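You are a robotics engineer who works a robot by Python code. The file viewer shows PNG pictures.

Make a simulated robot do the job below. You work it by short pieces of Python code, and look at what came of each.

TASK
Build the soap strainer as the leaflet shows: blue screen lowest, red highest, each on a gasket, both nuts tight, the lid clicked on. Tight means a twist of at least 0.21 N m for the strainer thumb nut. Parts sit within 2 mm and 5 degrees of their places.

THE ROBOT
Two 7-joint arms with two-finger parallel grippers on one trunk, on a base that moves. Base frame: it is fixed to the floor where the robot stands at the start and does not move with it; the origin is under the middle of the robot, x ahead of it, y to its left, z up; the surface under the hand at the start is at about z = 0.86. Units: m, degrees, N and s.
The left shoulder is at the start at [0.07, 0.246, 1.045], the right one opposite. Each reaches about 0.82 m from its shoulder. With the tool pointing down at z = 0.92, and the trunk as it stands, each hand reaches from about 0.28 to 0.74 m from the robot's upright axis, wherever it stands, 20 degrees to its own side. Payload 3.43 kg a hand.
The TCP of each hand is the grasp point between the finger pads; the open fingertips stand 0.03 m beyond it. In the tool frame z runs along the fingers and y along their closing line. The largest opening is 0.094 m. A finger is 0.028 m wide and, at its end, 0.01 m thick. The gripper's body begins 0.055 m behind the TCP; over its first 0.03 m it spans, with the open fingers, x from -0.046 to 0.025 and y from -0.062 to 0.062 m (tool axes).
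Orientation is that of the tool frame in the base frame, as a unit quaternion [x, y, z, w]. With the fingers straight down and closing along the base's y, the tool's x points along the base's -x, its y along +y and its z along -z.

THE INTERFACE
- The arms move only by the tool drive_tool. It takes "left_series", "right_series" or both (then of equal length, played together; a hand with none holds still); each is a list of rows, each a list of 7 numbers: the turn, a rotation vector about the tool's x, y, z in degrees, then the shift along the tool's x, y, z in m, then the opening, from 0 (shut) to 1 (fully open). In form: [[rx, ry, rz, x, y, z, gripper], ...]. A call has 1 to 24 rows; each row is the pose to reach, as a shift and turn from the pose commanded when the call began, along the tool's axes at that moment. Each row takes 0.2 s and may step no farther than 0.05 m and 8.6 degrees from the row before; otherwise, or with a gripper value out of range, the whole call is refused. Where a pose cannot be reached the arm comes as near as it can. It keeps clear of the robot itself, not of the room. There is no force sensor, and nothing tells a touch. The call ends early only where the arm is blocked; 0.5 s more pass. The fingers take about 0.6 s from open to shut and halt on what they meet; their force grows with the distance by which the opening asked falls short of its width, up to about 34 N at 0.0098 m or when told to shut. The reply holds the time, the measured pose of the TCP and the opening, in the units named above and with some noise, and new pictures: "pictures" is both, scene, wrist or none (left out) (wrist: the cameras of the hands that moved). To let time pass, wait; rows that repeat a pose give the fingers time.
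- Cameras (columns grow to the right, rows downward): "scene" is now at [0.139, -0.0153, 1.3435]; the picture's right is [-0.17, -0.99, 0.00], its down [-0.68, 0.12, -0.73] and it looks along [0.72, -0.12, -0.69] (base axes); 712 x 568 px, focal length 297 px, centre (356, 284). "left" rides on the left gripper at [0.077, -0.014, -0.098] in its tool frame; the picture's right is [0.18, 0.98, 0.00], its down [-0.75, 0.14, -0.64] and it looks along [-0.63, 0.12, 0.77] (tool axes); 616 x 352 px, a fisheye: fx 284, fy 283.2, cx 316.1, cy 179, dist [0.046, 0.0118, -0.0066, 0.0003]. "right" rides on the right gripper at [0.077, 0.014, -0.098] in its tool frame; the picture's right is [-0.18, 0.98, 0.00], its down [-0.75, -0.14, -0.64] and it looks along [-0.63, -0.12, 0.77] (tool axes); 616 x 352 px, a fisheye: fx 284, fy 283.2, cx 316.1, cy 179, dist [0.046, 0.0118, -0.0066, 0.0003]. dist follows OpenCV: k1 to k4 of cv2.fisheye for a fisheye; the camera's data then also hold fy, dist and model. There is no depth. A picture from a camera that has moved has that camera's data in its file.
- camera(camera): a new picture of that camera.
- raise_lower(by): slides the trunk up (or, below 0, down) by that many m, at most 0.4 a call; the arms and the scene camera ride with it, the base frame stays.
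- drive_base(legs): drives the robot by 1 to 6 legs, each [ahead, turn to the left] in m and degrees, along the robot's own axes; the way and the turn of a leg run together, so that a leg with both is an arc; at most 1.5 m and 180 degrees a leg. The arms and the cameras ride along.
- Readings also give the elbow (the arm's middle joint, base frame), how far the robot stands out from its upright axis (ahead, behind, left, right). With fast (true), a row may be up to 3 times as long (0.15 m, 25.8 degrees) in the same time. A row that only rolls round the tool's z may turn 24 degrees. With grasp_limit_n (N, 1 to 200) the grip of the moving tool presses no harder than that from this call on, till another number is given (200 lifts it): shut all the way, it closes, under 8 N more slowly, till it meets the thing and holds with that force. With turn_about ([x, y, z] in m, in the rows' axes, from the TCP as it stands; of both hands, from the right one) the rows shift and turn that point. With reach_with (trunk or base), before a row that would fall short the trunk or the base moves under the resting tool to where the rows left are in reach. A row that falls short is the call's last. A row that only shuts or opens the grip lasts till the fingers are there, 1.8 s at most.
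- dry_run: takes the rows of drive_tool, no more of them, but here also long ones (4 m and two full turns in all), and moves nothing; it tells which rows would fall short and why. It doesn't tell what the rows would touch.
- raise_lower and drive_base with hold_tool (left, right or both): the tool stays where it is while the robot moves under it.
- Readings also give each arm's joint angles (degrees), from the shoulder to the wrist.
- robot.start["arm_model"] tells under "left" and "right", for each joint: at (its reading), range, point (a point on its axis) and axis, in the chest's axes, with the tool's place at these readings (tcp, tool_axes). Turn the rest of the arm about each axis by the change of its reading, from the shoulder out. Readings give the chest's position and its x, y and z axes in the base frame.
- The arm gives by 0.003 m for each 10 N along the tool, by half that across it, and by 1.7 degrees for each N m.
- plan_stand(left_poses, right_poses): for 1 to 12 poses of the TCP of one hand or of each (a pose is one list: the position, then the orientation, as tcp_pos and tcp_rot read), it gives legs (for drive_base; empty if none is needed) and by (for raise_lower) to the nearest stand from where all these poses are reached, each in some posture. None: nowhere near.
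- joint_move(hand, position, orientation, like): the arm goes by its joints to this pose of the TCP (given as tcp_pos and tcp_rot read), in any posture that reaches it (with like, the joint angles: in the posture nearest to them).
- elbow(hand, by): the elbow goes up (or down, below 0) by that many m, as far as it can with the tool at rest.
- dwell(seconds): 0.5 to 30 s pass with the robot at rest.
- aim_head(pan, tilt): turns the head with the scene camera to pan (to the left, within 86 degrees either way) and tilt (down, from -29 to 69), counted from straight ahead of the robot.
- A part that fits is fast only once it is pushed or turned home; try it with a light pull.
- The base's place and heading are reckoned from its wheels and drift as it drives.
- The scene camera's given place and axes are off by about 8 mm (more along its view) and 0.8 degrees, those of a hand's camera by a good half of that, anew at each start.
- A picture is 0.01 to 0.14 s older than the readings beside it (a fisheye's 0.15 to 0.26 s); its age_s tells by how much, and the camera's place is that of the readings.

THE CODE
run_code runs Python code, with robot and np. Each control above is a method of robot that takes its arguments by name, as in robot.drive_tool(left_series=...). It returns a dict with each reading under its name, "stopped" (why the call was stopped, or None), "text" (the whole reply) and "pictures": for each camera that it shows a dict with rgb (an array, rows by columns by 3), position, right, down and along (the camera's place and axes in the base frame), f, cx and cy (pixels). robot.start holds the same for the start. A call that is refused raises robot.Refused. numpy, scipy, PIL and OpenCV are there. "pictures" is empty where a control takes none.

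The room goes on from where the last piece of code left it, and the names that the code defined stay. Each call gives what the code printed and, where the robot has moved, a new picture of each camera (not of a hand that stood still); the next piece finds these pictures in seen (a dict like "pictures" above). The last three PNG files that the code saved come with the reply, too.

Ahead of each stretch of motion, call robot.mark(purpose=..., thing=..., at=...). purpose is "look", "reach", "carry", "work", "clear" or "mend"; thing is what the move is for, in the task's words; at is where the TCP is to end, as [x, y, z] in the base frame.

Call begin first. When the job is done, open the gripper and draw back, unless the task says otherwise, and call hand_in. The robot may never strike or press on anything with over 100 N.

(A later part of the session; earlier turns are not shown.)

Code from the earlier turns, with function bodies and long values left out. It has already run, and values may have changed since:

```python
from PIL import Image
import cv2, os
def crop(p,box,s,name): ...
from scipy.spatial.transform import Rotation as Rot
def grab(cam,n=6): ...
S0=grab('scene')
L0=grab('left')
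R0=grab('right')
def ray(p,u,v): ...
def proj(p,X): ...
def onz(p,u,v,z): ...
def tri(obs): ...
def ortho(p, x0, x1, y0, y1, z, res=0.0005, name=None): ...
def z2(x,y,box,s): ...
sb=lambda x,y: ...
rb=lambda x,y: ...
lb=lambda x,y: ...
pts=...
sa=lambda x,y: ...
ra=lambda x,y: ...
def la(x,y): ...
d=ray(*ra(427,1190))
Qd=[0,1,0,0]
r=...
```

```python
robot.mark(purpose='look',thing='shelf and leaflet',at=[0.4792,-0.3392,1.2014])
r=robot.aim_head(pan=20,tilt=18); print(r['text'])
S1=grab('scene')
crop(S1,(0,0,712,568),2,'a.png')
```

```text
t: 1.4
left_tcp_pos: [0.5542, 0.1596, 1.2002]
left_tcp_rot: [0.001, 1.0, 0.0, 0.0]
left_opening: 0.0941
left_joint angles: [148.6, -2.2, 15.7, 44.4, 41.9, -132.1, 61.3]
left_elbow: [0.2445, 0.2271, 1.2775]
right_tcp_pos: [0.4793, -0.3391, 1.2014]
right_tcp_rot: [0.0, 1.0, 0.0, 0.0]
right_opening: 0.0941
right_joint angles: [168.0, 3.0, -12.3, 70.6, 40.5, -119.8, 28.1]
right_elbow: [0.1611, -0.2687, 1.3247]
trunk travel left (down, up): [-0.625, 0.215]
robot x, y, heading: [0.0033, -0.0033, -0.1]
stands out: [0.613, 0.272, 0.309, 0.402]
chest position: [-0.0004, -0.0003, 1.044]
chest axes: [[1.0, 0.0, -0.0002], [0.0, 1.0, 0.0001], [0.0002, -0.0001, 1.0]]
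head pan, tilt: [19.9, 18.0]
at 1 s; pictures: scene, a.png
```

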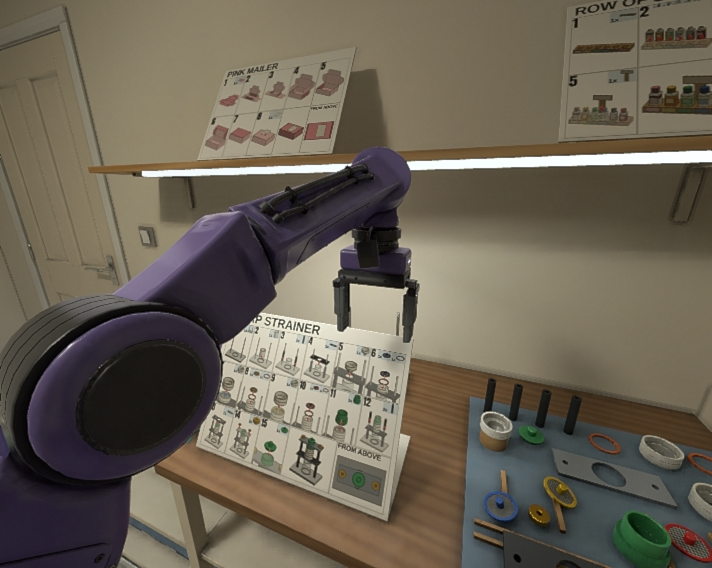

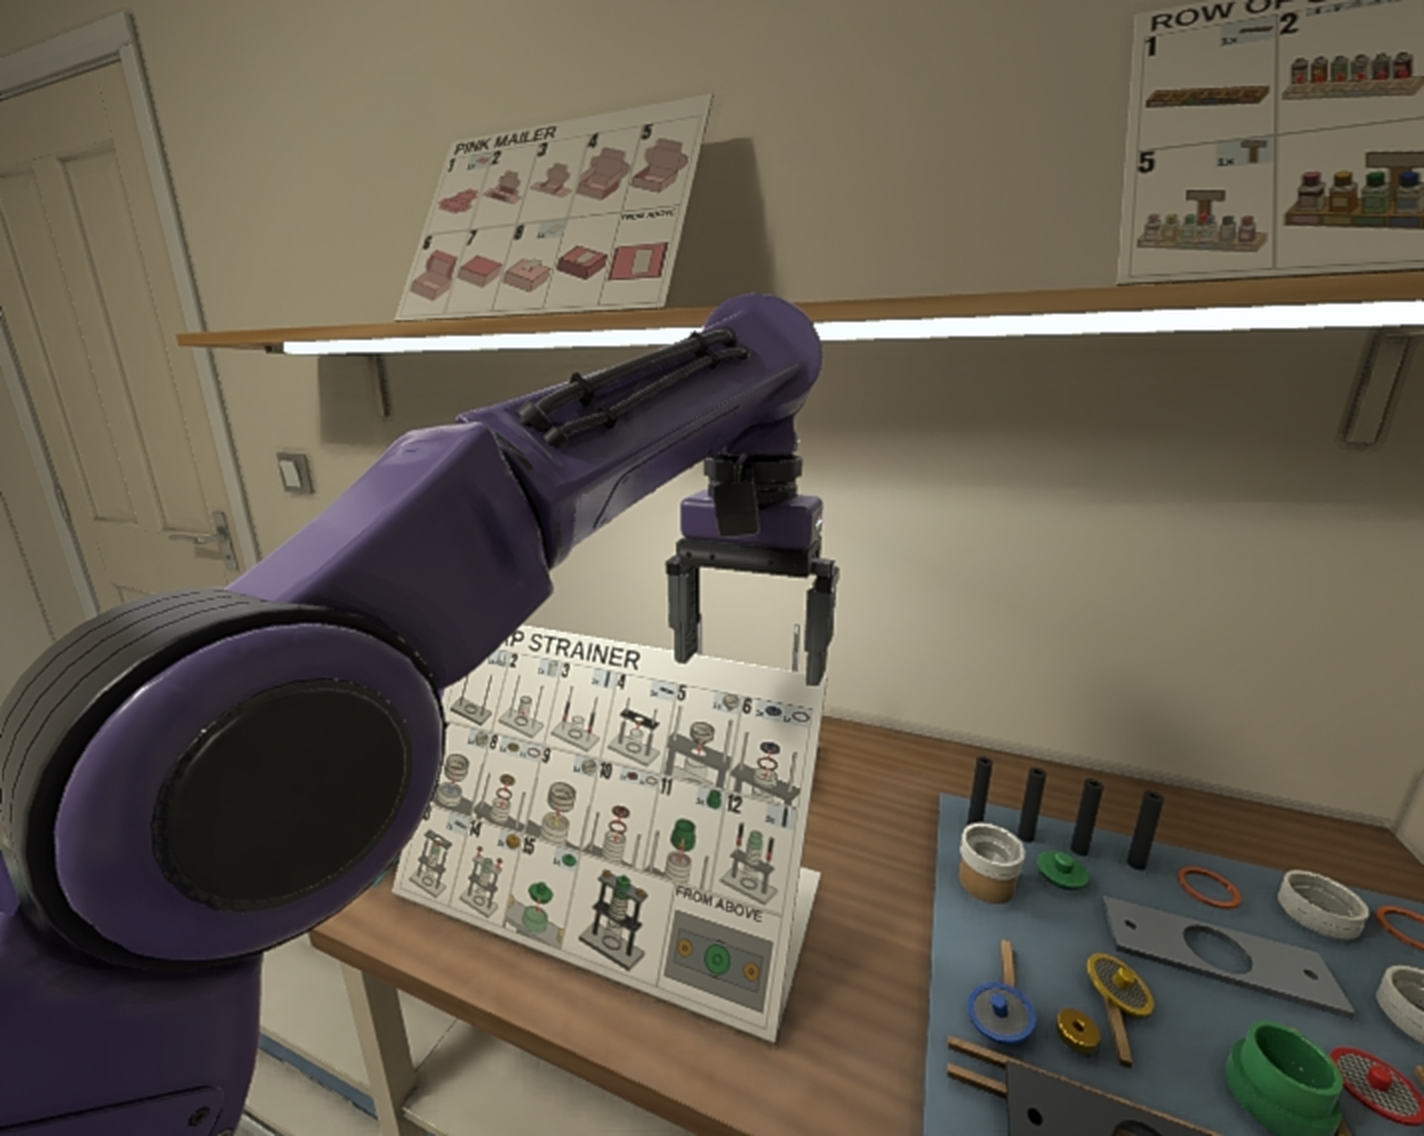

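```python
def onx(p,u,v,x):
    d=ray(p,u,v); return p['position']+d*(x-p['position'][0])/d[0]
s1=lambda x,y:(S1,)+z2(x,y,(0,0),2)
print(S1['position'])
for x in (0.7,0.75,0.8,0.85,0.9,0.98,1.0):
    print(x,'edge under',onx(*s1(1100,302),x),'leafBR',onx(*s1(665,306),x),'leafBL',onx(*s1(396,320),x),'lamp low',onx(*s1(1100,333),x),'end',onx(*s1(179,346),x))
for x in (0.8,0.9,0.95,0.98,1.0):
    print(x,'leafTR',onx(*s1(712,95),x),'leafTL',onx(*s1(450,140),x),'brack',onx(*s1(1358,445),x),onx(*s1(1390,337),x))
print(onz(*s1(830,716),0.865),onz(*s1(1390,832),0.865),onz(*s1(310,933),0.865))
crop(S1,(520,0,712,240),5,'a.png'); crop(S1,(70,130,270,230),6,'b.png')
```

```text
[0.1473 0.0351 1.3872]
0.7 edge under [ 0.7    -0.0721  1.4393] leafBR [0.7    0.2827 1.449 ] leafBL [0.7    0.611  1.4461] lamp low [ 0.7    -0.0758  1.4177] end [0.7    0.9931 1.4247]
0.75 edge under [ 0.75   -0.0817  1.4441] leafBR [0.75   0.3051 1.4546] leafBL [0.75   0.6631 1.4515] lamp low [ 0.75   -0.0859  1.4205] end [0.75   1.0797 1.4281]
0.8 edge under [ 0.8    -0.0914  1.4488] leafBR [0.8    0.3275 1.4602] leafBL [0.8    0.7152 1.4568] lamp low [ 0.8    -0.0959  1.4232] end [0.8    1.1664 1.4315]
0.85 edge under [ 0.85   -0.1011  1.4535] leafBR [0.85   0.3499 1.4658] leafBL [0.85   0.7673 1.4621] lamp low [ 0.85   -0.1059  1.426 ] end [0.85   1.253  1.4349]
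0.9 edge under [ 0.9    -0.1108  1.4582] leafBR [0.9    0.3723 1.4714] leafBL [0.9    0.8194 1.4674] lamp low [ 0.9    -0.116   1.4288] end [0.9    1.3397 1.4383]
0.98 edge under [ 0.98   -0.1263  1.4658] leafBR [0.98   0.4082 1.4803] leafBL [0.98   0.9027 1.476 ] lamp low [ 0.98   -0.132   1.4332] end [0.98   1.4784 1.4438]
1.0 edge under [ 1.     -0.1302  1.4676] leafBR [1.     0.4171 1.4825] leafBL [1.     0.9236 1.4781] lamp low [ 1.     -0.136   1.4343] end [1.     1.513  1.4451]
0.8 leafTR [0.8    0.2722 1.6476] leafTL [0.8    0.5936 1.6454] brack [ 0.8    -0.2976  1.3323] [ 0.8    -0.2953  1.416 ]
0.9 leafTR [0.9    0.3086 1.6876] leafTL [0.9    0.6792 1.685 ] brack [ 0.9    -0.3485  1.3239] [ 0.9    -0.346   1.4204]
0.95 leafTR [0.95   0.3267 1.7075] leafTL [0.95   0.7219 1.7048] brack [ 0.95   -0.374   1.3197] [ 0.95   -0.3713  1.4226]
0.98 leafTR [0.98   0.3376 1.7195] leafTL [0.98   0.7476 1.7167] brack [ 0.98   -0.3893  1.3172] [ 0.98   -0.3865  1.4239]
1.0 leafTR [1.     0.3449 1.7275] leafTL [1.     0.7647 1.7246] brack [ 1.     -0.3995  1.3155] [ 1.     -0.3966  1.4248]
[0.9995 0.1426 0.865 ] [ 0.9719 -0.5325  0.865 ] [0.4312 0.5598 0.865 ]
at 1 s; pictures: a.png, b.png
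```

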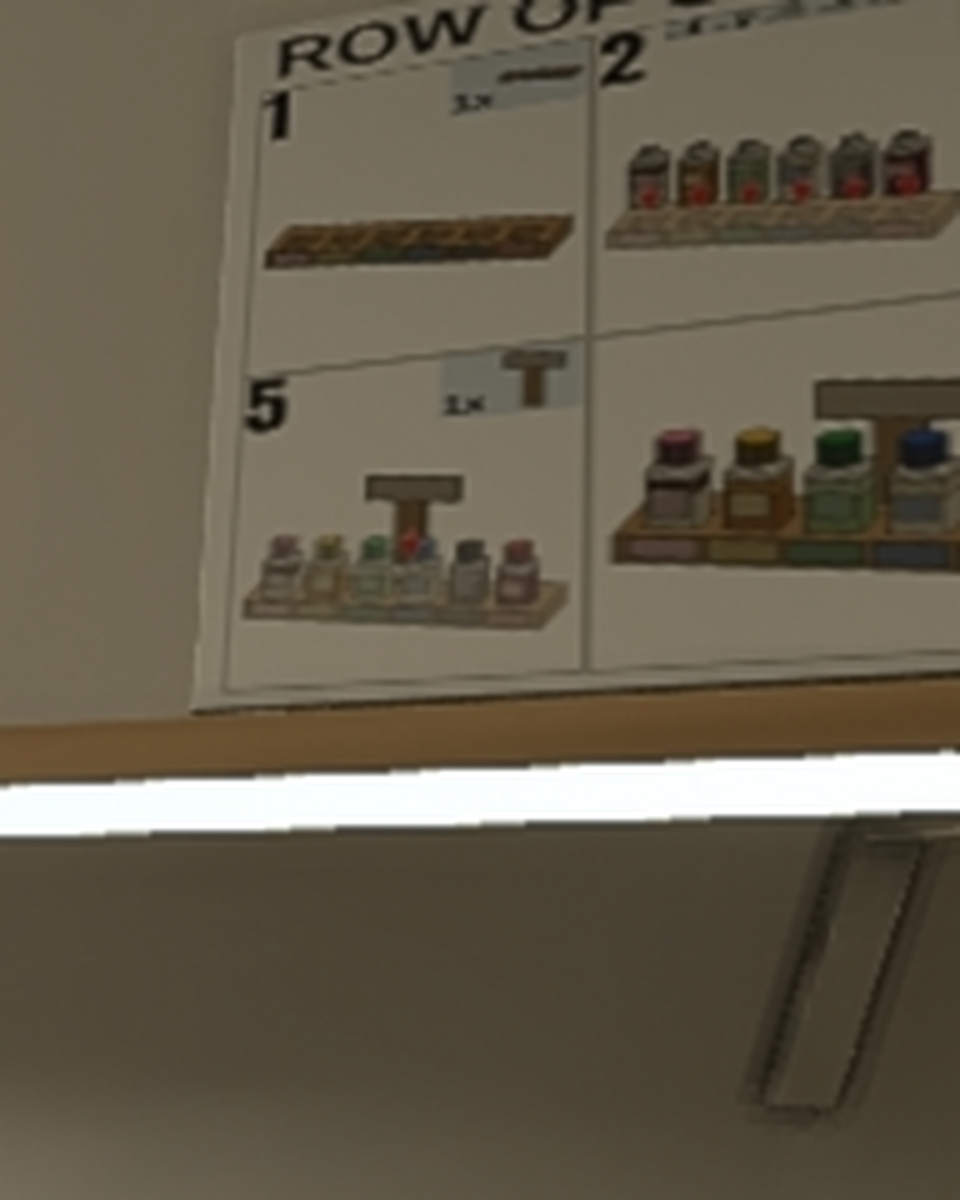

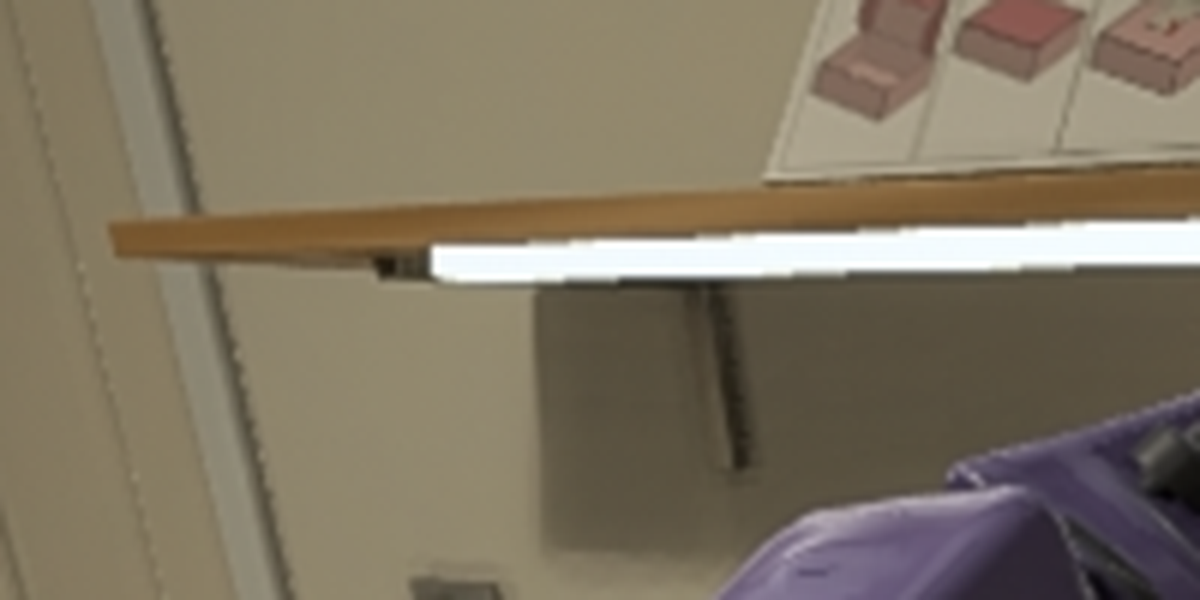

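```python
from scipy.optimize import least_squares
AM=robot.start['arm_model']
def fk(q,hand='right',full=False):
    m=AM[hand]; R=np.eye(3); t=np.zeros(3); pts=[]
    for i in range(7):
        p=np.array(m['point'][i]); a=np.array(m['axis'][i]); a=a/np.linalg.norm(a)
        pts.append(R@p+t)
        Ri=Rot.from_rotvec(a*np.radians(q[i]-m['at'][i])).as_matrix()
        t=R@(p-Ri@p)+t; R=R@Ri
    T=R@np.array(m['tcp'])+t; RT=R@np.array(m['tool_axes']).T
    return (T,RT,pts) if full else (T,RT)
def Rz(a): return Rot.from_euler('z',a,degrees=True).as_matrix()
RD=np.diag([-1.,1,-1])
def ori(yaw,tilt=0,roll=0):
    # yaw: camera side points to azimuth yaw+180; tilt>0: fingers point away from the camera side (wrist leans to the camera side)
    return Rz(yaw)@RD@Rot.from_euler('y',-tilt,degrees=True).as_matrix()@Rot.from_euler('x',roll,degrees=True).as_matrix()
print(ori(0,30))
lo,hi=np.array(AM['right']['range']).T
def ik(T,RT,q0,w=0.0005):
    f=lambda q:np.r_[(fk(q)[0]-T)*1,Rot.from_matrix(fk(q)[1]@RT.T).as_rotvec()*0.2,w*np.radians(q-q0)]
    s=least_squares(f,np.clip(q0,lo+1.1,hi-1.1),bounds=(lo+1,hi-1),x_scale=50)
    return s.x,np.linalg.norm(s.fun[:6])
def tochest(stand,p,R):
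    x,y,h,zc=stand
    return Rz(-h)@(np.array(p)-[x,y,zc]),Rz(-h)@R
tg={'rodL':([0.845,0.313,1.08],30),'cupdn':([0.845,0.246,0.97],30),'gask2':([0.79,-0.445,0.905],0),'dark':([0.487,-0.148,0.915],0),'blue':([0.57,-0.06,0.915],0),'nut2':([0.478,-0.277,0.905],0),'gask3':([0.51,-0.41,0.915],0),'sp':([0.82,-0.1,0.97],0)}
for stand in [(0.15,0.12,45,1.25),(0.15,0.17,30,1.25),(0.15,0.05,60,1.25)]:
    print(stand,'shoulder',Rz(stand[2])@[0.07,-0.246,0]+[stand[0],stand[1],stand[3]])
    for k,(p,yaw) in tg.items():
        T,RT=tochest(stand,p,ori(yaw)); best=None
        for q0 in ([90,60,0,70,0,-90,0],[60,80,-30,100,40,-100,0],[120,40,-40,60,40,-100,0],[30,90,-60,100,90,-100,0]):
            q,e=ik(T,RT,np.array(q0,float))
            if best is None or e<best[1]-1e-4: best=(q,e)
        el=fk(best[0],full=True)[2][3]
        print('  ',k,best[0].round(0),round(best[1],4),'elbow',(Rz(stand[2])@el+[stand[0],stand[1],stand[3]]).round(2))
```

```text
[[-0.866  0.     0.5  ]
 [ 0.     1.     0.   ]
 [-0.5    0.    -0.866]]
(0.15, 0.12, 45, 1.25) shoulder [ 0.3734 -0.0045  1.25  ]
   rodL [125.  19.  10.  61.   1. -77.  36.] 0.0 elbow [0.61 0.1  1.38]
   cupdn [120.  25.   5.  72.  -7. -58.  26.] 0.0 elbow [0.63 0.08 1.36]
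   gask2 [131.  99.  -8.  18. -12. -81. -18.] 0.0001 elbow [ 0.56 -0.22  1.19]
   dark [169.  46. -89. 143. -64.  14.  12.] 0.0194 elbow [ 0.56 -0.14  1.43]
   blue [156.  38. -53. 143.  10.   7. -30.] 0.0058 elbow [ 0.59 -0.07  1.44]
   nut2 [  89.   45.  -60.  128.  132.  -80. -110.] 0.0 elbow [ 0.66 -0.03  1.23]
   gask3 [ 91.  65. -67.  99. 116. -79. -97.] 0.0 elbow [ 0.64 -0.13  1.24]
   sp [147.  39. -45.  95.  12. -41.  -2.] 0.0 elbow [ 0.61 -0.05  1.42]
(0.15, 0.17, 30, 1.25) shoulder [ 0.3336 -0.008   1.25  ]
   rodL [113.   5.  18.  42.   7. -87.  34.] 0.0 elbow [0.58 0.12 1.34]
   cupdn [110.  12.  15.  56.  -4. -66.  24.] 0.0 elbow [0.6  0.08 1.32]
   gask2 [ 63.  72.  27.  11.  22. -80. -21.] 0.0174 elbow [ 0.54 -0.2   1.18]
   dark [163.  41. -66. 143.  -8.   7. -37.] 0.0036 elbow [ 0.5  -0.15  1.44]
   blue [165.  49. -40. 138. -93. -27.  81.] 0.0 elbow [ 0.51 -0.18  1.41]
   nut2 [ 103.   31.  -62.  125.  119.  -65. -110.] 0.0 elbow [ 0.62 -0.04  1.29]
   gask3 [127.  55. -76.  96.  81. -53. -95.] 0.0 elbow [ 0.56 -0.17  1.33]
   sp [137.  39. -21.  84.  -4. -49.  13.] 0.0 elbow [ 0.58 -0.09  1.39]
(0.15, 0.05, 60, 1.25) shoulder [ 0.398  -0.0124  1.25  ]
   rodL [132.  29.  -2.  67.   0. -74.  37.] 0.0 elbow [0.62 0.1  1.4 ]
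   cupdn [128.  34.  -8.  78.  -4. -53.  25.] 0.0 elbow [0.64 0.08 1.37]
   gask2 [ 70. 112.  27.  42.   8. -65. -27.] 0.0 elbow [ 0.58 -0.24  1.26]
   dark [  92.   39.  -51.  143.  140.  -81. -104.] 0.0322 elbow [0.68 0.07 1.24]
   blue [169.  45. -72. 143.  23.   7. -43.] 0.0222 elbow [ 0.62 -0.09  1.43]
   nut2 [  77.   59.  -50.  131.  140.  -87. -110.] 0.0 elbow [ 0.68 -0.04  1.2 ]
   gask3 [  70.   78.  -49.  103.  123.  -84. -100.] 0.0 elbow [ 0.66 -0.13  1.22]
   sp [152.  40. -64. 102.  28. -38. -15.] 0.0 elbow [ 0.63 -0.02  1.43]
at 1 s; pictures: none, as the robot has not moved
```

```python
from scipy.spatial.transform import Slerp
from scipy.ndimage import gaussian_filter1d, map_coordinates
from PIL import ImageDraw
import pickle
ST={}
def upd(r):
    ST['r']=r; ST['p']=np.array(r['right_tcp_pos']); ST['R']=Rot.from_quat(r['right_tcp_rot']).as_matrix(); ST['o']=r['right_opening']
def sync():
    ST['cp']=ST['p'].copy(); ST['cR']=ST['R'].copy()
upd(r); sync(); ST['g']=1.0
def show(r=None):
    r=r or ST['r']
    e=Rot.from_matrix(ST['R']@ST['cR'].T).as_rotvec(degrees=True)
    print('t',r['t'],'stopped',r['stopped'],'tcp',ST['p'],'err mm',((ST['p']-ST['cp'])*1000).round(1),'deg',e.round(2),'open',r['right_opening'],'q',r['right_joint angles'],'elbow',r['right_elbow'],'chest z',r['chest position'][2])
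def plan(wps,v=0.22,w=35,blend=0.03,ease=True,p0=None,R0_=None,g0=None):
    # wps: list of (pos, R or None, opening in m or None); smooth eased path from the commanded pose
    P=[ST['cp'] if p0 is None else np.array(p0)];Rs=[ST['cR'] if R0_ is None else R0_];G=[ST['g'] if g0 is None else g0]
    for wp in wps:
        P.append(np.array(wp[0],float)); Rs.append(Rs[-1] if len(wp)<2 or wp[1] is None else wp[1]); G.append(G[-1] if len(wp)<3 or wp[2] is None else min(1,wp[2]/0.094))
    T=[0]
    for i in range(1,len(P)):
        vi=wps[i-1][3] if len(wps[i-1])>3 else v
        T.append(T[-1]+max(np.linalg.norm(P[i]-P[i-1])/vi,np.degrees(Rot.from_matrix(Rs[i]@Rs[i-1].T).magnitude())/w,1e-3))
    T=np.array(T); dt=0.005; sig=0.12; pad=0.22
    ts=np.arange(-pad,T[-1]+pad+dt,dt); tc=np.clip(ts,0,T[-1])
    Pd=np.stack([np.interp(tc,T,[p[k] for p in P]) for k in range(3)],1)
    Qd=Slerp(T,Rot.from_matrix(np.array(Rs)))(tc).as_quat()
    for i in range(1,len(Qd)):
        if Qd[i]@Qd[i-1]<0: Qd[i]*=-1
    Gd=np.interp(tc,T,G)
    Pd=gaussian_filter1d(Pd,sig/dt,axis=0,mode='nearest');Qd=gaussian_filter1d(Qd,sig/dt,axis=0,mode='nearest')
    n=max(2,int(np.ceil((T[-1]+2*pad-0.1)/0.2)))
    idx=np.linspace(0,len(ts)-1,n+1).round().astype(int)[1:]
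    out=[(Pd[i],Rot.from_quat(Qd[i]).as_matrix(),float(Gd[i])) for i in idx]
    out[-1]=(P[-1],Rs[-1],G[-1])
    return out
def torows(seq):
    cp,cR=ST['cp'],ST['cR']
    return [[*Rot.from_matrix(cR.T@R).as_rotvec(degrees=True).tolist(),*(cR.T@(p-cp)).tolist(),float(np.clip(g,0,1))] for p,R,g in seq]
def play(seq,quiet=False,**kw):
    for i in range(0,len(seq),24):
        s=seq[i:i+24]
        r=robot.drive_tool(right_series=torows(s),**kw); upd(r)
        ST['cp'],ST['cR'],ST['g']=s[-1][0].copy(),s[-1][1].copy(),s[-1][2]
        if r['stopped']:
            print('STOPPED',r['text']); ST['want']=(ST['cp'],ST['cR']); sync(); raise RuntimeError('stopped')
    if not quiet: show()
    return r
def go(*wps,v=0.22,w=35,**kw): return play(plan(list(wps),v=v,w=w),**kw)
def dry(*wps,v=0.22,w=35):
    s=plan(list(wps),v=v,w=w); print('rows',len(s))
    if len(s)>24: s=[s[i] for i in np.linspace(0,len(s)-1,24).round().astype(int)]
    print(robot.dry_run(right_series=torows(s))['text'])
def grip(width,**kw): return play([(ST['cp'],ST['cR'],width/0.094)],**kw)
def circ(c,r,n=(0,0,1),N=72):
    n=np.array(n,float);n/=np.linalg.norm(n);a=np.cross(n,[0,1,0]) if abs(n[1])<0.9 else np.cross(n,[1,0,0]);a/=np.linalg.norm(a);b=np.cross(n,a)
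    t=np.linspace(0,2*np.pi,N+1)[:,None]; return np.array(c)+r*(a*np.cos(t)+b*np.sin(t))
def view(p,box,s,curves=(),name=None,gain=1.0,grid=0):
    box=[int(round(b)) for b in box]
    rgb=p['rgb'] if gain==1 else (255*np.clip(p['rgb']/255*gain,0,1)**0.8).astype(np.uint8)
    im=Image.fromarray(rgb).crop(box); im=im.resize((int(im.width*s),int(im.height*s)),Image.BICUBIC)
    d=ImageDraw.Draw(im); cols=['red','cyan','yellow','lime','magenta','orange','white']
    for i,c in enumerate(curves):
        c=np.atleast_2d(c); uv=proj(p,c) if c.shape[1]==3 else c
        uv=(uv-box[:2]+0.5)*s-0.5
        if len(uv)==1: x,y=uv[0]; d.line([x-5,y,x+5,y],fill=cols[i%7]); d.line([x,y-5,x,y+5],fill=cols[i%7])
        else:
            for x,y in uv: d.ellipse([x-1,y-1,x+1,y+1],fill=cols[i%7])
    if name: im.save(name)
    return im
def around(p,X,h,s,curves=(),name=None,**kw):
    u,v=proj(p,X); return view(p,(round(u)-h,round(v)-h,round(u)+h,round(v)+h),s,curves,name,**kw)
def side(ims,name):
    W=sum(i.width for i in ims);H=max(i.height for i in ims);o=Image.new('RGB',(W,H));x=0
    for i in ims:o.paste(i,(x,0));x+=i.width
    o.save(name)
print(tri([sb(1042,428),rb(243,392)]))
c=np.array([0.5815,-0.4381,0.0])
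cs=[circ(c+[0,0,0.955],0.026),circ(c+[0,0,0.882],0.026)]
side([around(p,c+[0,0,0.92],35,10,cs,gain=1.3) for p in (S0,R0)],'a.png')
crop(S0,(480,0,712,200),5,'b.png')
crop(S1,(310,140,450,350),6,'c.png')
```

```text
(array([ 0.5793, -0.437 ,  0.8957]), [array([-1.7, -1. ]), array([-2. , -1.7])])
at 1 s; pictures: a.png, b.png, c.png
```

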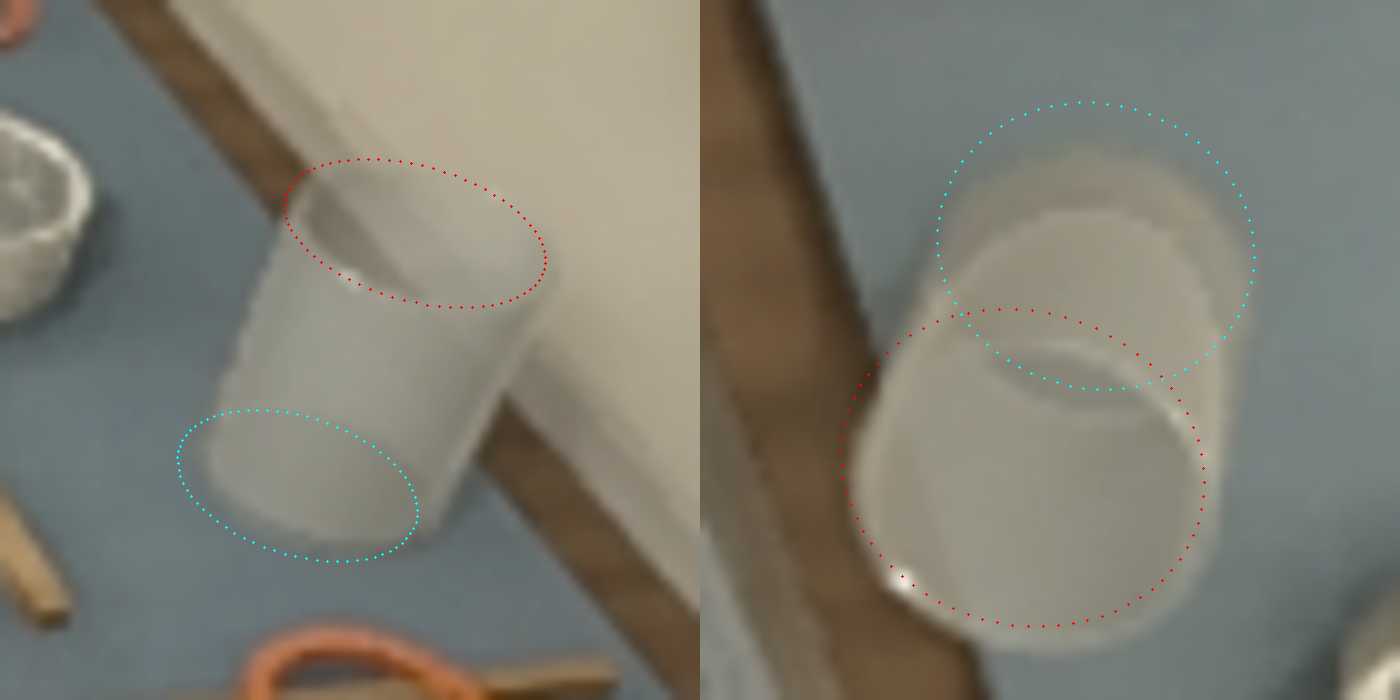

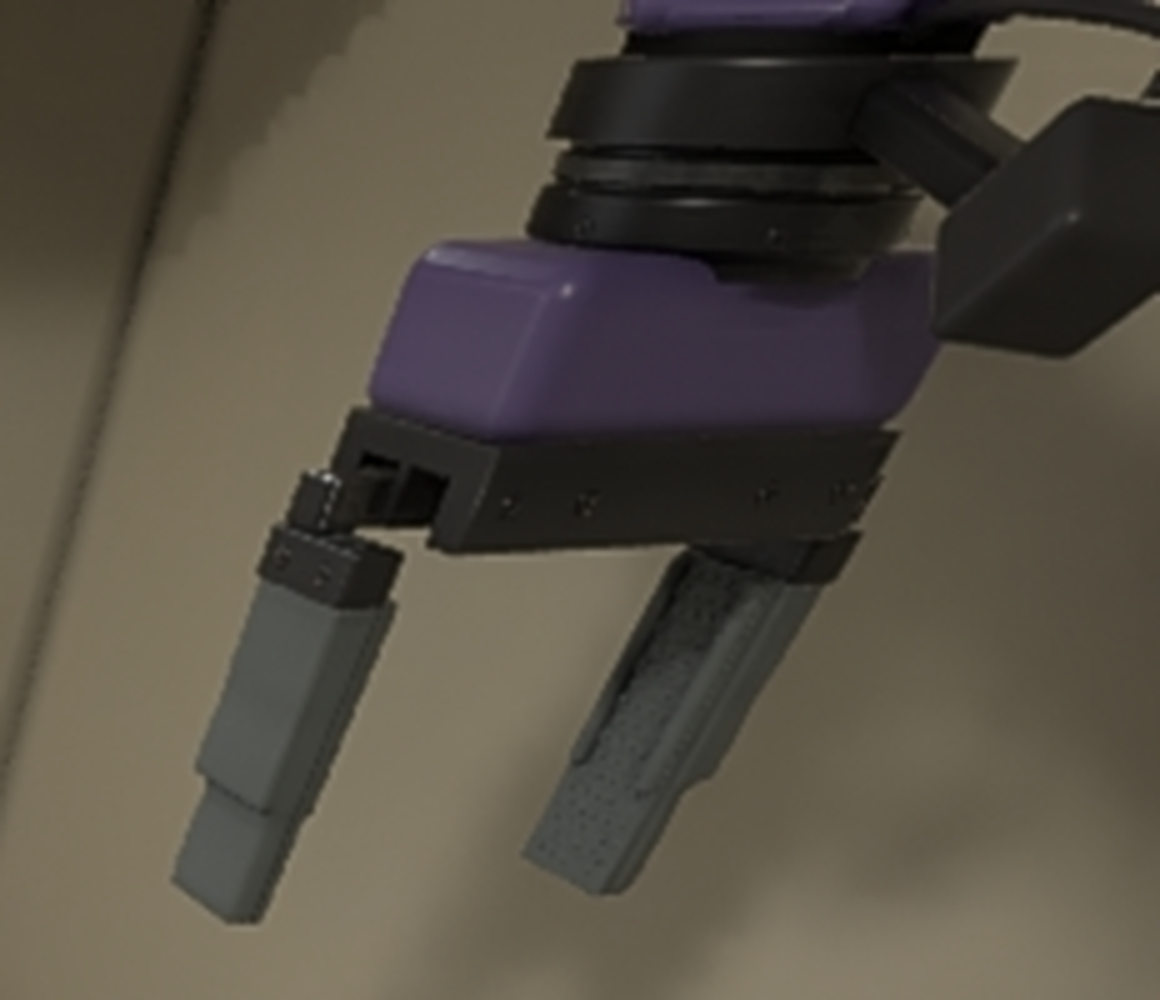

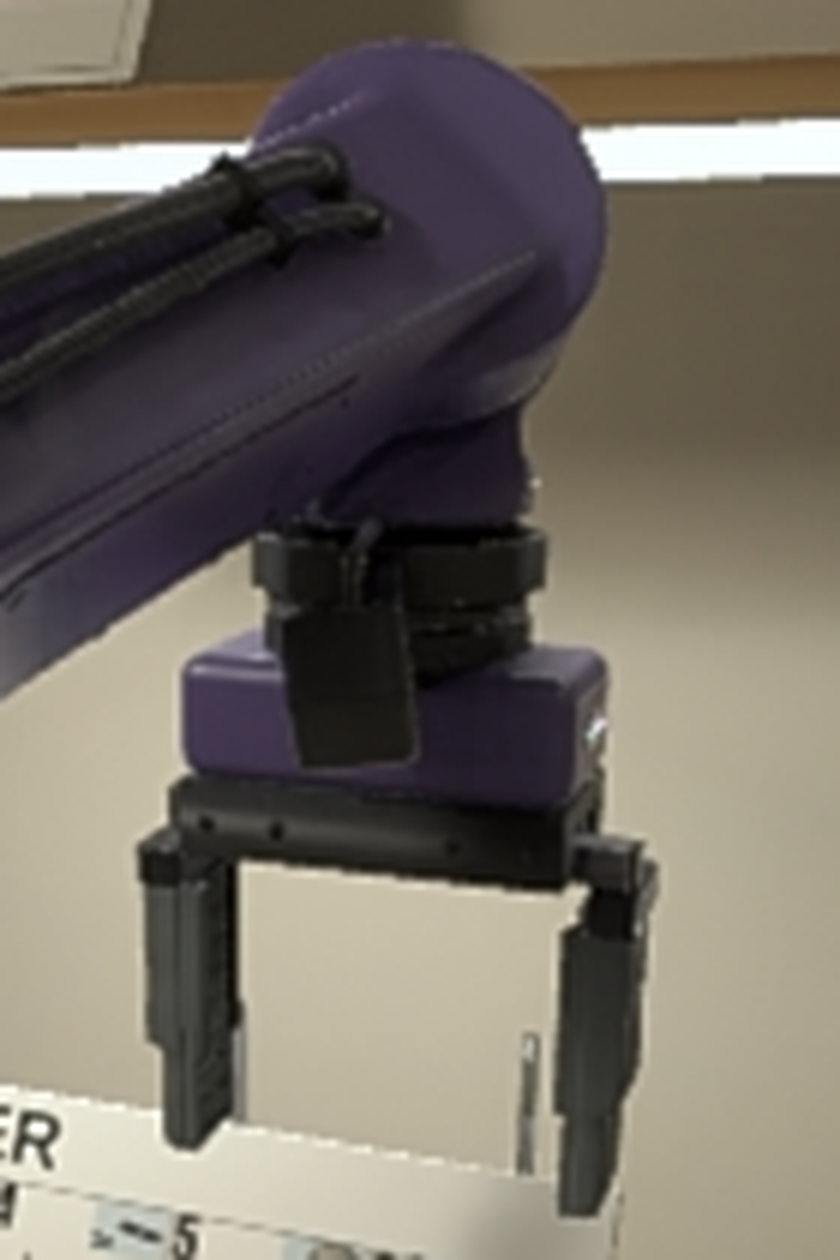

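```python
print('rod tip',tri([(S1,)+z2(530,1035,(310,140),6),ra(427,1190)]))
V={}
def snap(name,n=5,cam='right'):
    q=grab(cam,n); q['tp']=ST['p'].copy(); q['tR']=ST['R'].copy(); q['o']=ST['o']; V[name]=q; return q
R0['tp']=np.array(robot.start['right_tcp_pos']);R0['tR']=Rot.from_quat(robot.start['right_tcp_rot']).as_matrix();R0['o']=0.0941;V['start']=R0
tgt=[0.583,-0.437,1.04]
dry((tgt,ori(0),0.078))
robot.mark(purpose='reach',thing='cup',at=[0.583,-0.437,0.965])
go((tgt,ori(0),0.078))
p=snap('cup_pre'); crop(p,(0,0,616,352),2.5,'a.png')
```

```text
rod tip (array([0.8445, 0.1735, 1.0779]), [array([-0.1,  1.9]), array([0.9, 2.2])])
rows 7
every row is in reach
t 3.4 stopped None tcp [ 0.5814 -0.438   1.0408] err mm [-1.6 -1.   0.8] deg [0.   0.11 0.  ] open 0.0779 q [141.2, 14.1, -14.4, 56.5, 28.8, -99.5, 10.8] elbow [0.2661, -0.3232, 1.2461] chest z 1.044
at 3 s; pictures: scene, right, a.png
```

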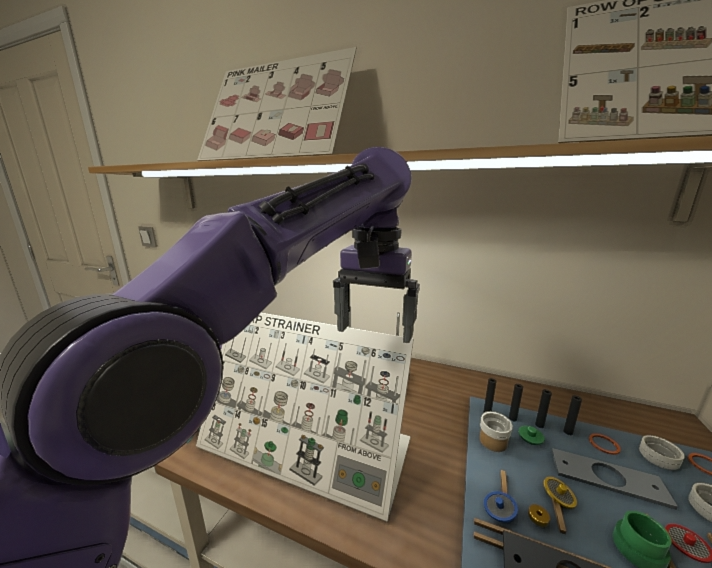

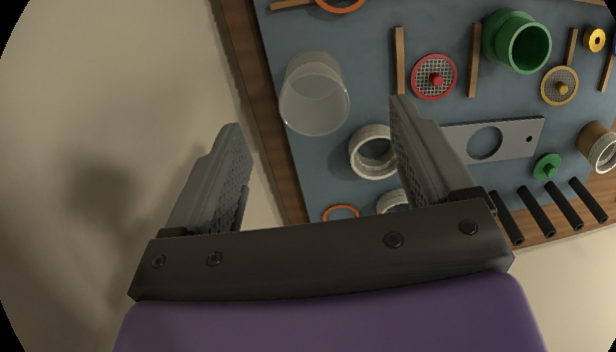

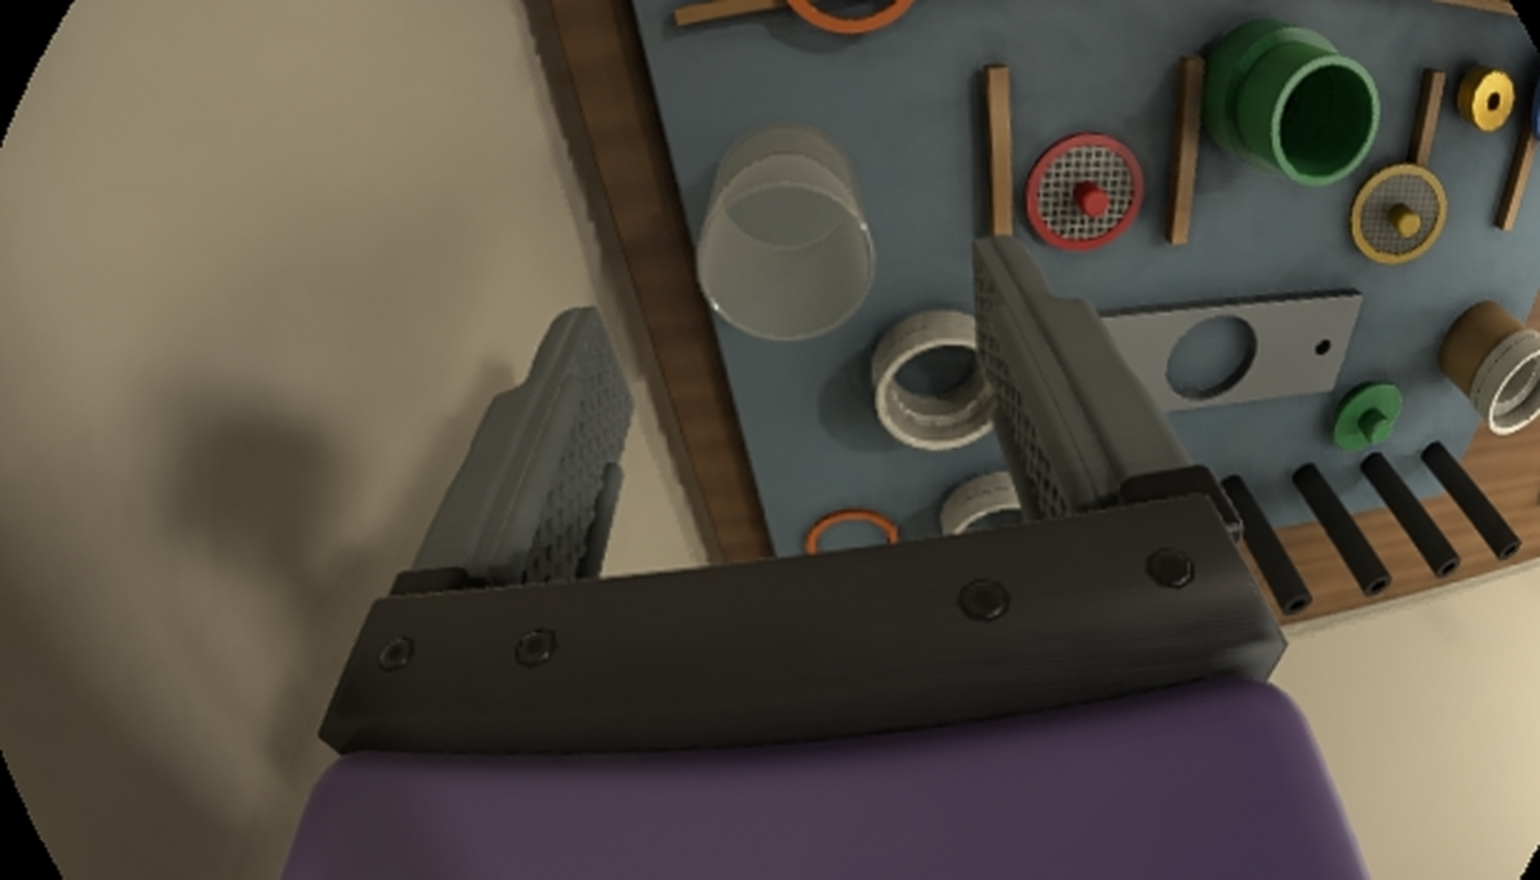

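```python
def toolpts(p,X): return np.asarray(X,float)@p['tR'].T+p['tp']
def fing(p,o=None):
    o=p['o'] if o is None else o; out=[]
    for s in(-1,1):
        y=s*o/2
        L=np.r_[np.linspace([0.014,y,-0.03],[0.014,y,0.03],20),np.linspace([0.014,y,0.03],[-0.014,y,0.03],12),np.linspace([-0.014,y,0.03],[-0.014,y,-0.03],20),np.linspace([0.014,y,0.03],[0.014,y+s*0.01,0.03],5),np.linspace([0.014,y+s*0.01,0.03],[0.014,y+s*0.01,0.0],10)]
        out.append(toolpts(p,L))
    return out
for k in V:
    p=V[k]; print(k,p['tR'].T@(p['position']-p['tp']),p['tR'].T@p['right'],p['tR'].T@p['along'])
p=V['cup_pre']
side([view(p,(170,100,270,240),7,fing(p),gain=1.5),view(p,(370,80,470,220),7,fing(p),gain=1.5)],'a.png')
p=V['start']
side([view(p,(160,100,260,240),7,fing(p),gain=1.5),view(p,(385,80,485,220),7,fing(p),gain=1.5)],'b.png')
p=V['cup_pre']
around(p,c+[0,0,0.93],55,9,cs,'c.png',gain=1.5)
```

```text
start [ 0.0785  0.0147 -0.0993] [-0.1838  0.983   0.0011] [-0.6304 -0.1187  0.7672]
cup_pre [ 0.0767  0.015  -0.0979] [-0.1838  0.983   0.0008] [-0.6301 -0.1184  0.7673]
at 3 s; pictures: a.png, b.png, c.png
```

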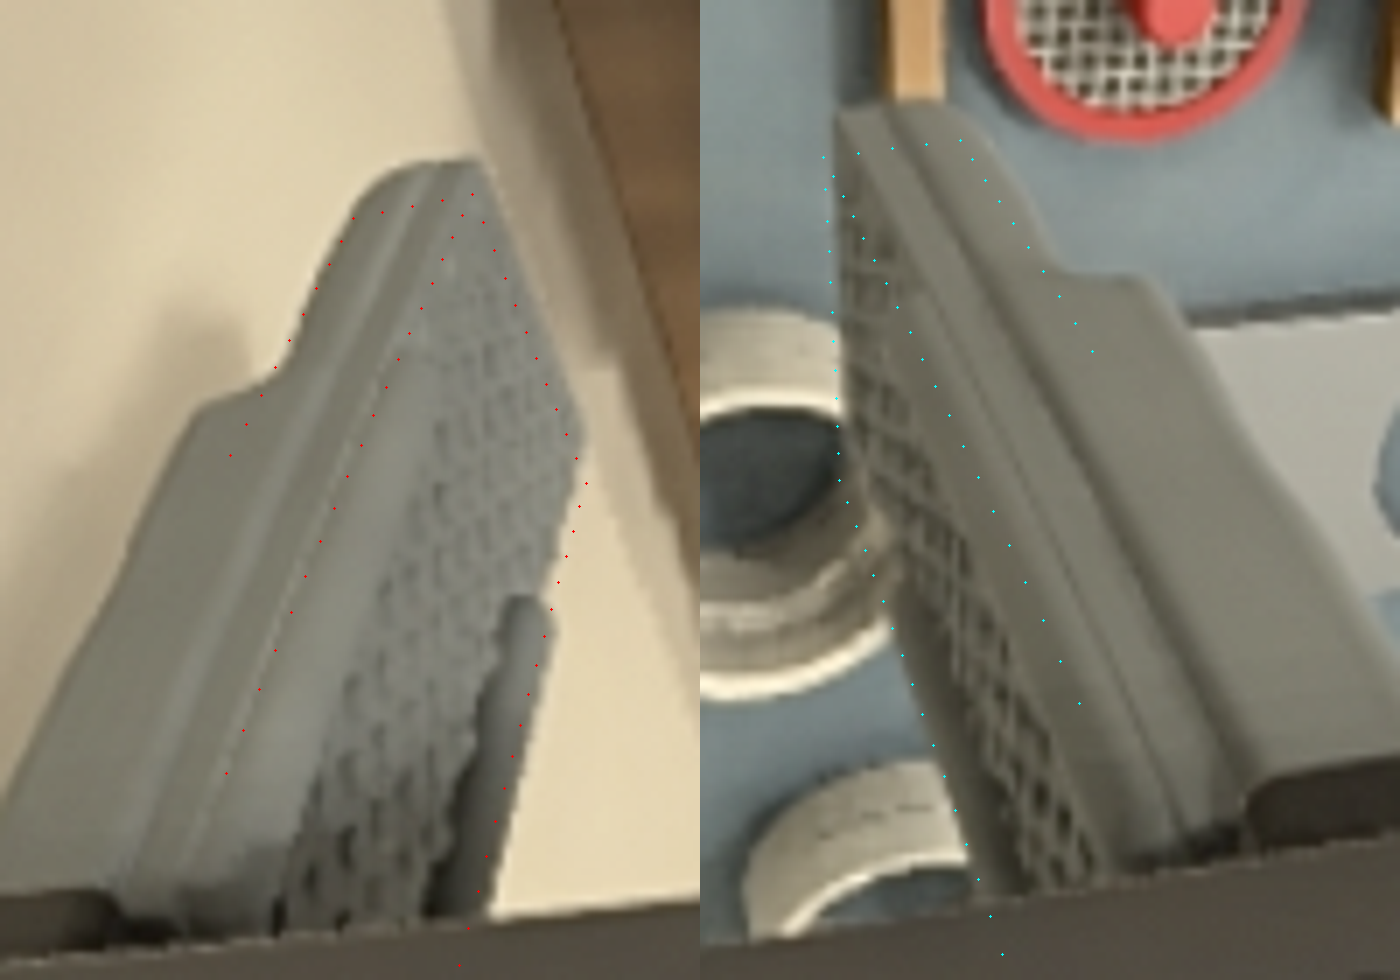

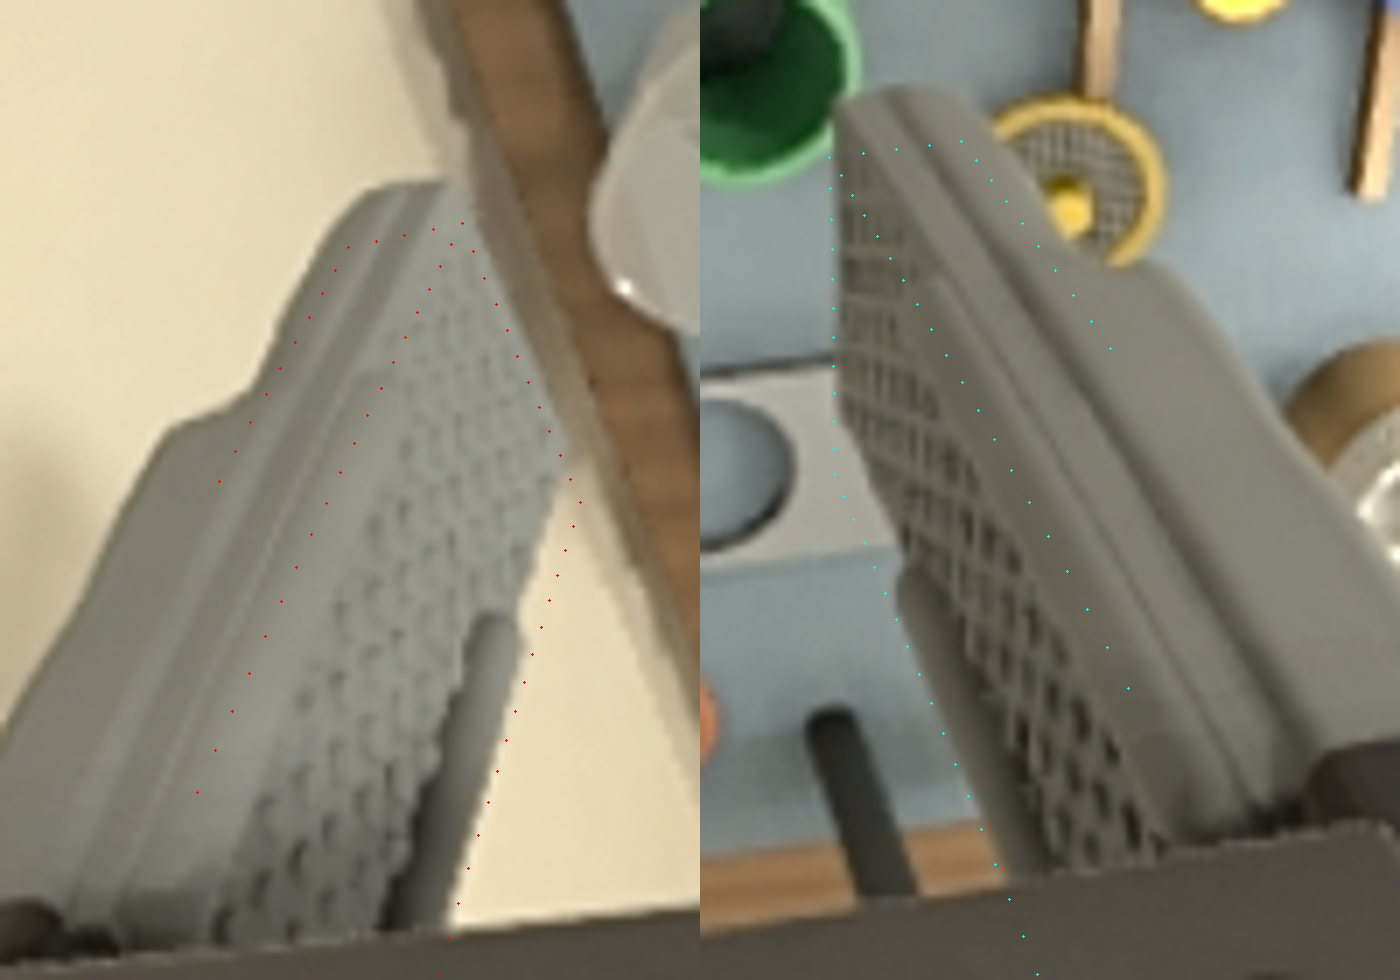

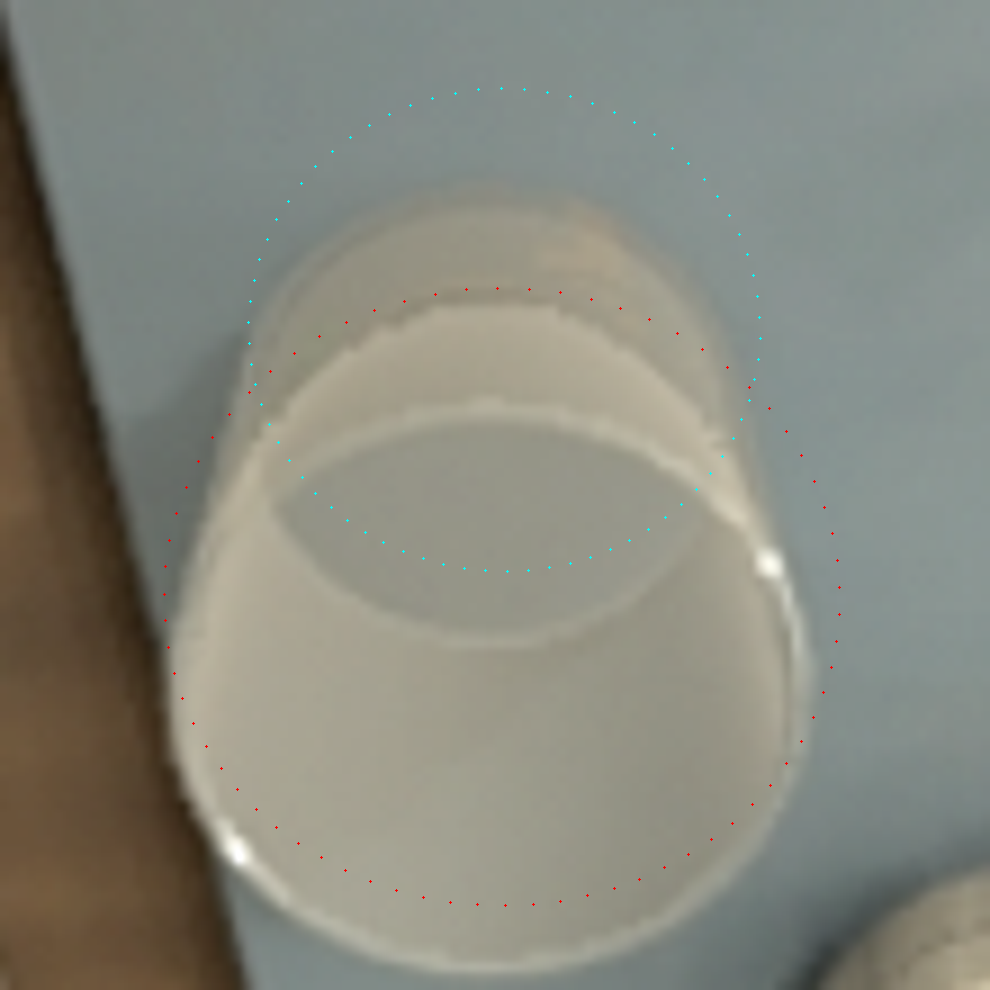

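```python
print(robot.camera(camera='right').keys())
def camR(p): return np.stack([p['right'],p['down'],p['along']],1)
def orth(M): u,s,vt=np.linalg.svd(M); return u@vt
MR=orth(np.mean([V[k]['tR'].T@camR(V[k]) for k in V],0)); Mt=np.array([0.077,0.0144,-0.098])
def prep(p):
    p['rp']=p['tp'];p['rR']=p['tR']
    p['tR']=orth(camR(p))@MR.T; p['tp']=p['position']-p['tR']@Mt
    p['f32']=cv2.GaussianBlur(p['rgb'].astype(np.float32),(0,0),0.6)
for k in V: prep(V[k])
CAL=np.zeros(6)
def cor(p,cal=None,off=None):
    cal=CAL if cal is None else cal
    q=dict(p); tp,tR=p['tp'],p['tR']
    if off is not None:
        Ro=Rz(off[2]); tp=Ro@(tp-[0.7,0,0])+[0.7+off[0],off[1],0]; tR=Ro@tR; q['tp'],q['tR']=tp,tR
    R=tR@Rot.from_rotvec(cal[3:],degrees=True).as_matrix()@MR
    q['position']=tp+tR@(Mt+cal[:3]); q['right'],q['down'],q['along']=R.T
    return q
def snap(name,n=5):
    q=grab('right',n); q['tp']=ST['p'].copy(); q['tR']=ST['R'].copy(); q['o']=ST['o']; prep(q); q['cp']=ST['cp'].copy(); q['cR']=ST['cR'].copy(); q['stand']=ST.get('stand',0); V[name]=q
    print(name,'cam-tcp',q['tp'],'vs cmd mm',((q['tp']-ST['cp'])*1000).round(1),Rot.from_matrix(q['tR']@ST['cR'].T).as_rotvec(degrees=True).round(2),'vs reading',((q['tp']-q['rp'])*1000).round(1))
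    return cor(q)
def edges(p,C,search=3.0,w=None,pol=0,thr=4):
    # subpixel edge points next to the projected curve C; w: colour weights, pol: sign of the step along the curve's normal
    uv=proj(p,C); t=np.gradient(uv,axis=0); t/=np.linalg.norm(t,axis=1)[:,None]+1e-12; n=np.stack([t[:,1],-t[:,0]],1)
    if np.mean(np.sum((uv-uv.mean(0))*n,1))<0: n=-n
    s=np.arange(-search-0.5,search+0.51,0.1)
    X=uv[:,None,:]+s[None,:,None]*n[:,None,:]
    I=np.stack([map_coordinates(p['f32'][...,c],[X[...,1],X[...,0]],order=3,mode='nearest',prefilter=True) for c in range(3)],-1)
    G=(I[:,10:]-I[:,:-10]); s2=s[5:-5]
    g=np.linalg.norm(G,axis=2) if w is None else (G@np.array(w,float))*(pol if pol else 1)
    if w is not None and not pol: g=np.abs(g)
    j=g.argmax(1); gm=g.max(1)
    ok=(j>0)&(j<len(s2)-1)&(gm>thr)&(uv[:,0]>3)&(uv[:,0]<p['rgb'].shape[1]-4)&(uv[:,1]>3)&(uv[:,1]<p['rgb'].shape[0]-4)
    return uv+s2[j][:,None]*n,n,ok
def nrm(a,b): n=np.array([np.tan(np.radians(a)),np.tan(np.radians(b)),1]); return n/np.linalg.norm(n)
def C6(x,N=72): return circ(x[:3],x[3],nrm(x[4],x[5]) if len(x)>4 else (0,0,1),N)
def fitc(ps,x0,free=(0,1,3),searches=(3,2,1.2),mask=None,verbose=True,**kw):
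    # x = cx,cy,cz,r,tilt to +x,tilt to +y
    if isinstance(ps,dict): ps=[ps]
    x=np.zeros(6);x[:len(x0)]=x0; free=list(free); sc=np.array([1e-3]*4+[1,1])[free]
    for s in searches:
        E=[]
        for i,p in enumerate(ps):
            e,n,ok=edges(p,C6(x),s,**kw)
            if mask is not None: ok&=mask(p,C6(x))
            E.append((e,n,ok))
        def f(d):
            y=x.copy();y[free]+=d*sc;C=C6(y)
            return np.concatenate([np.sum((proj(p,C)-e)*n,1)[ok] for p,(e,n,ok) in zip(ps,E)])
        so=least_squares(f,np.zeros(len(free)),loss='cauchy',f_scale=0.3); x[free]+=so.x*sc
    if verbose: print(x,'n',len(so.fun),'med',np.median(np.abs(so.fun)).round(2),'inl',(np.abs(so.fun)<0.5).mean().round(2))
    return x
FO=[]
for k,b1,b2,pp in (('cup_pre',(170,100),(370,80),[(483,158),(585,440),(133,112),(147,455)]),('start',(160,100),(385,80),[(462,175),(568,452),(135,100),(138,415)])):
    o=V[k]['o']
    for (x,y),b,X in zip(pp,(b1,b1,b2,b2),([.014,-o/2,.03],[-.014,-o/2,.03],[.014,o/2,.03],[-.014,o/2,.03])):
        FO.append((k,np.array(z2(x,y,b,7)),np.array(X)))
def fres(cal): return np.concatenate([proj(cor(V[k],cal),toolpts(V[k],X))-uv for k,uv,X in FO])
so=least_squares(lambda c:np.r_[fres(c)/0.8,c[:3]/0.003,c[3:]/0.35],np.zeros(6),x_scale=[1e-3]*3+[1]*3); print(so.x,fres(so.x).round(1))
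CAL=so.x
a,b=cor(V['start']),cor(V['cup_pre'])
cb=lambda x,y:(b,)+z2(x,y,(0,0),2.5)
rb2=lambda x,y:(a,)+z2(x,y,(200,0),3.5)
for n,o in {'nut1':[rb2(921,261),cb(1493,101)],'red':[rb2(495,393),cb(1095,204)],'green':[rb2(669,318),cb(1326,119)],'cup':[rb2(220,463),cb(786,260)],'stick':[rb2(399,290),cb(995,67)],'ghole':[rb2(649,516),cb(1212,356)]}.items(): print(n,tri(o))
```

```text
dict_keys(['stopped', 'text', 'taken', 'pictures'])
[-0.0023 -0.0004 -0.0018  0.0197 -0.1265 -0.0681] [-0.3 -0.9  1.2  0.5 -0.4  0.5 -0.2 -2.1 -1.1 -0.5  0.7  0.9  0.   0.2  0.3  1.6]
nut1 (array([ 0.5749, -0.1166,  0.8838]), [array([0.1, 0.3]), array([-0.1, -0.5])])
red (array([ 0.6158, -0.3232,  0.8844]), [array([0.1, 0.4]), array([-0.2, -0.7])])
green (array([ 0.5743, -0.2468,  0.9199]), [array([0.2, 0.4]), array([-0.2, -0.7])])
cup (array([ 0.5967, -0.4419,  0.9421]), [array([0., 0.]), array([-0. , -0.1])])
stick (array([ 0.5609, -0.3584,  0.8744]), [array([0.1, 0.2]), array([-0.2, -0.3])])
ghole (array([ 0.7039, -0.253 ,  0.8757]), [array([0. , 0.3]), array([-0. , -0.5])])
at 3 s; pictures: none, as the robot has not moved
```

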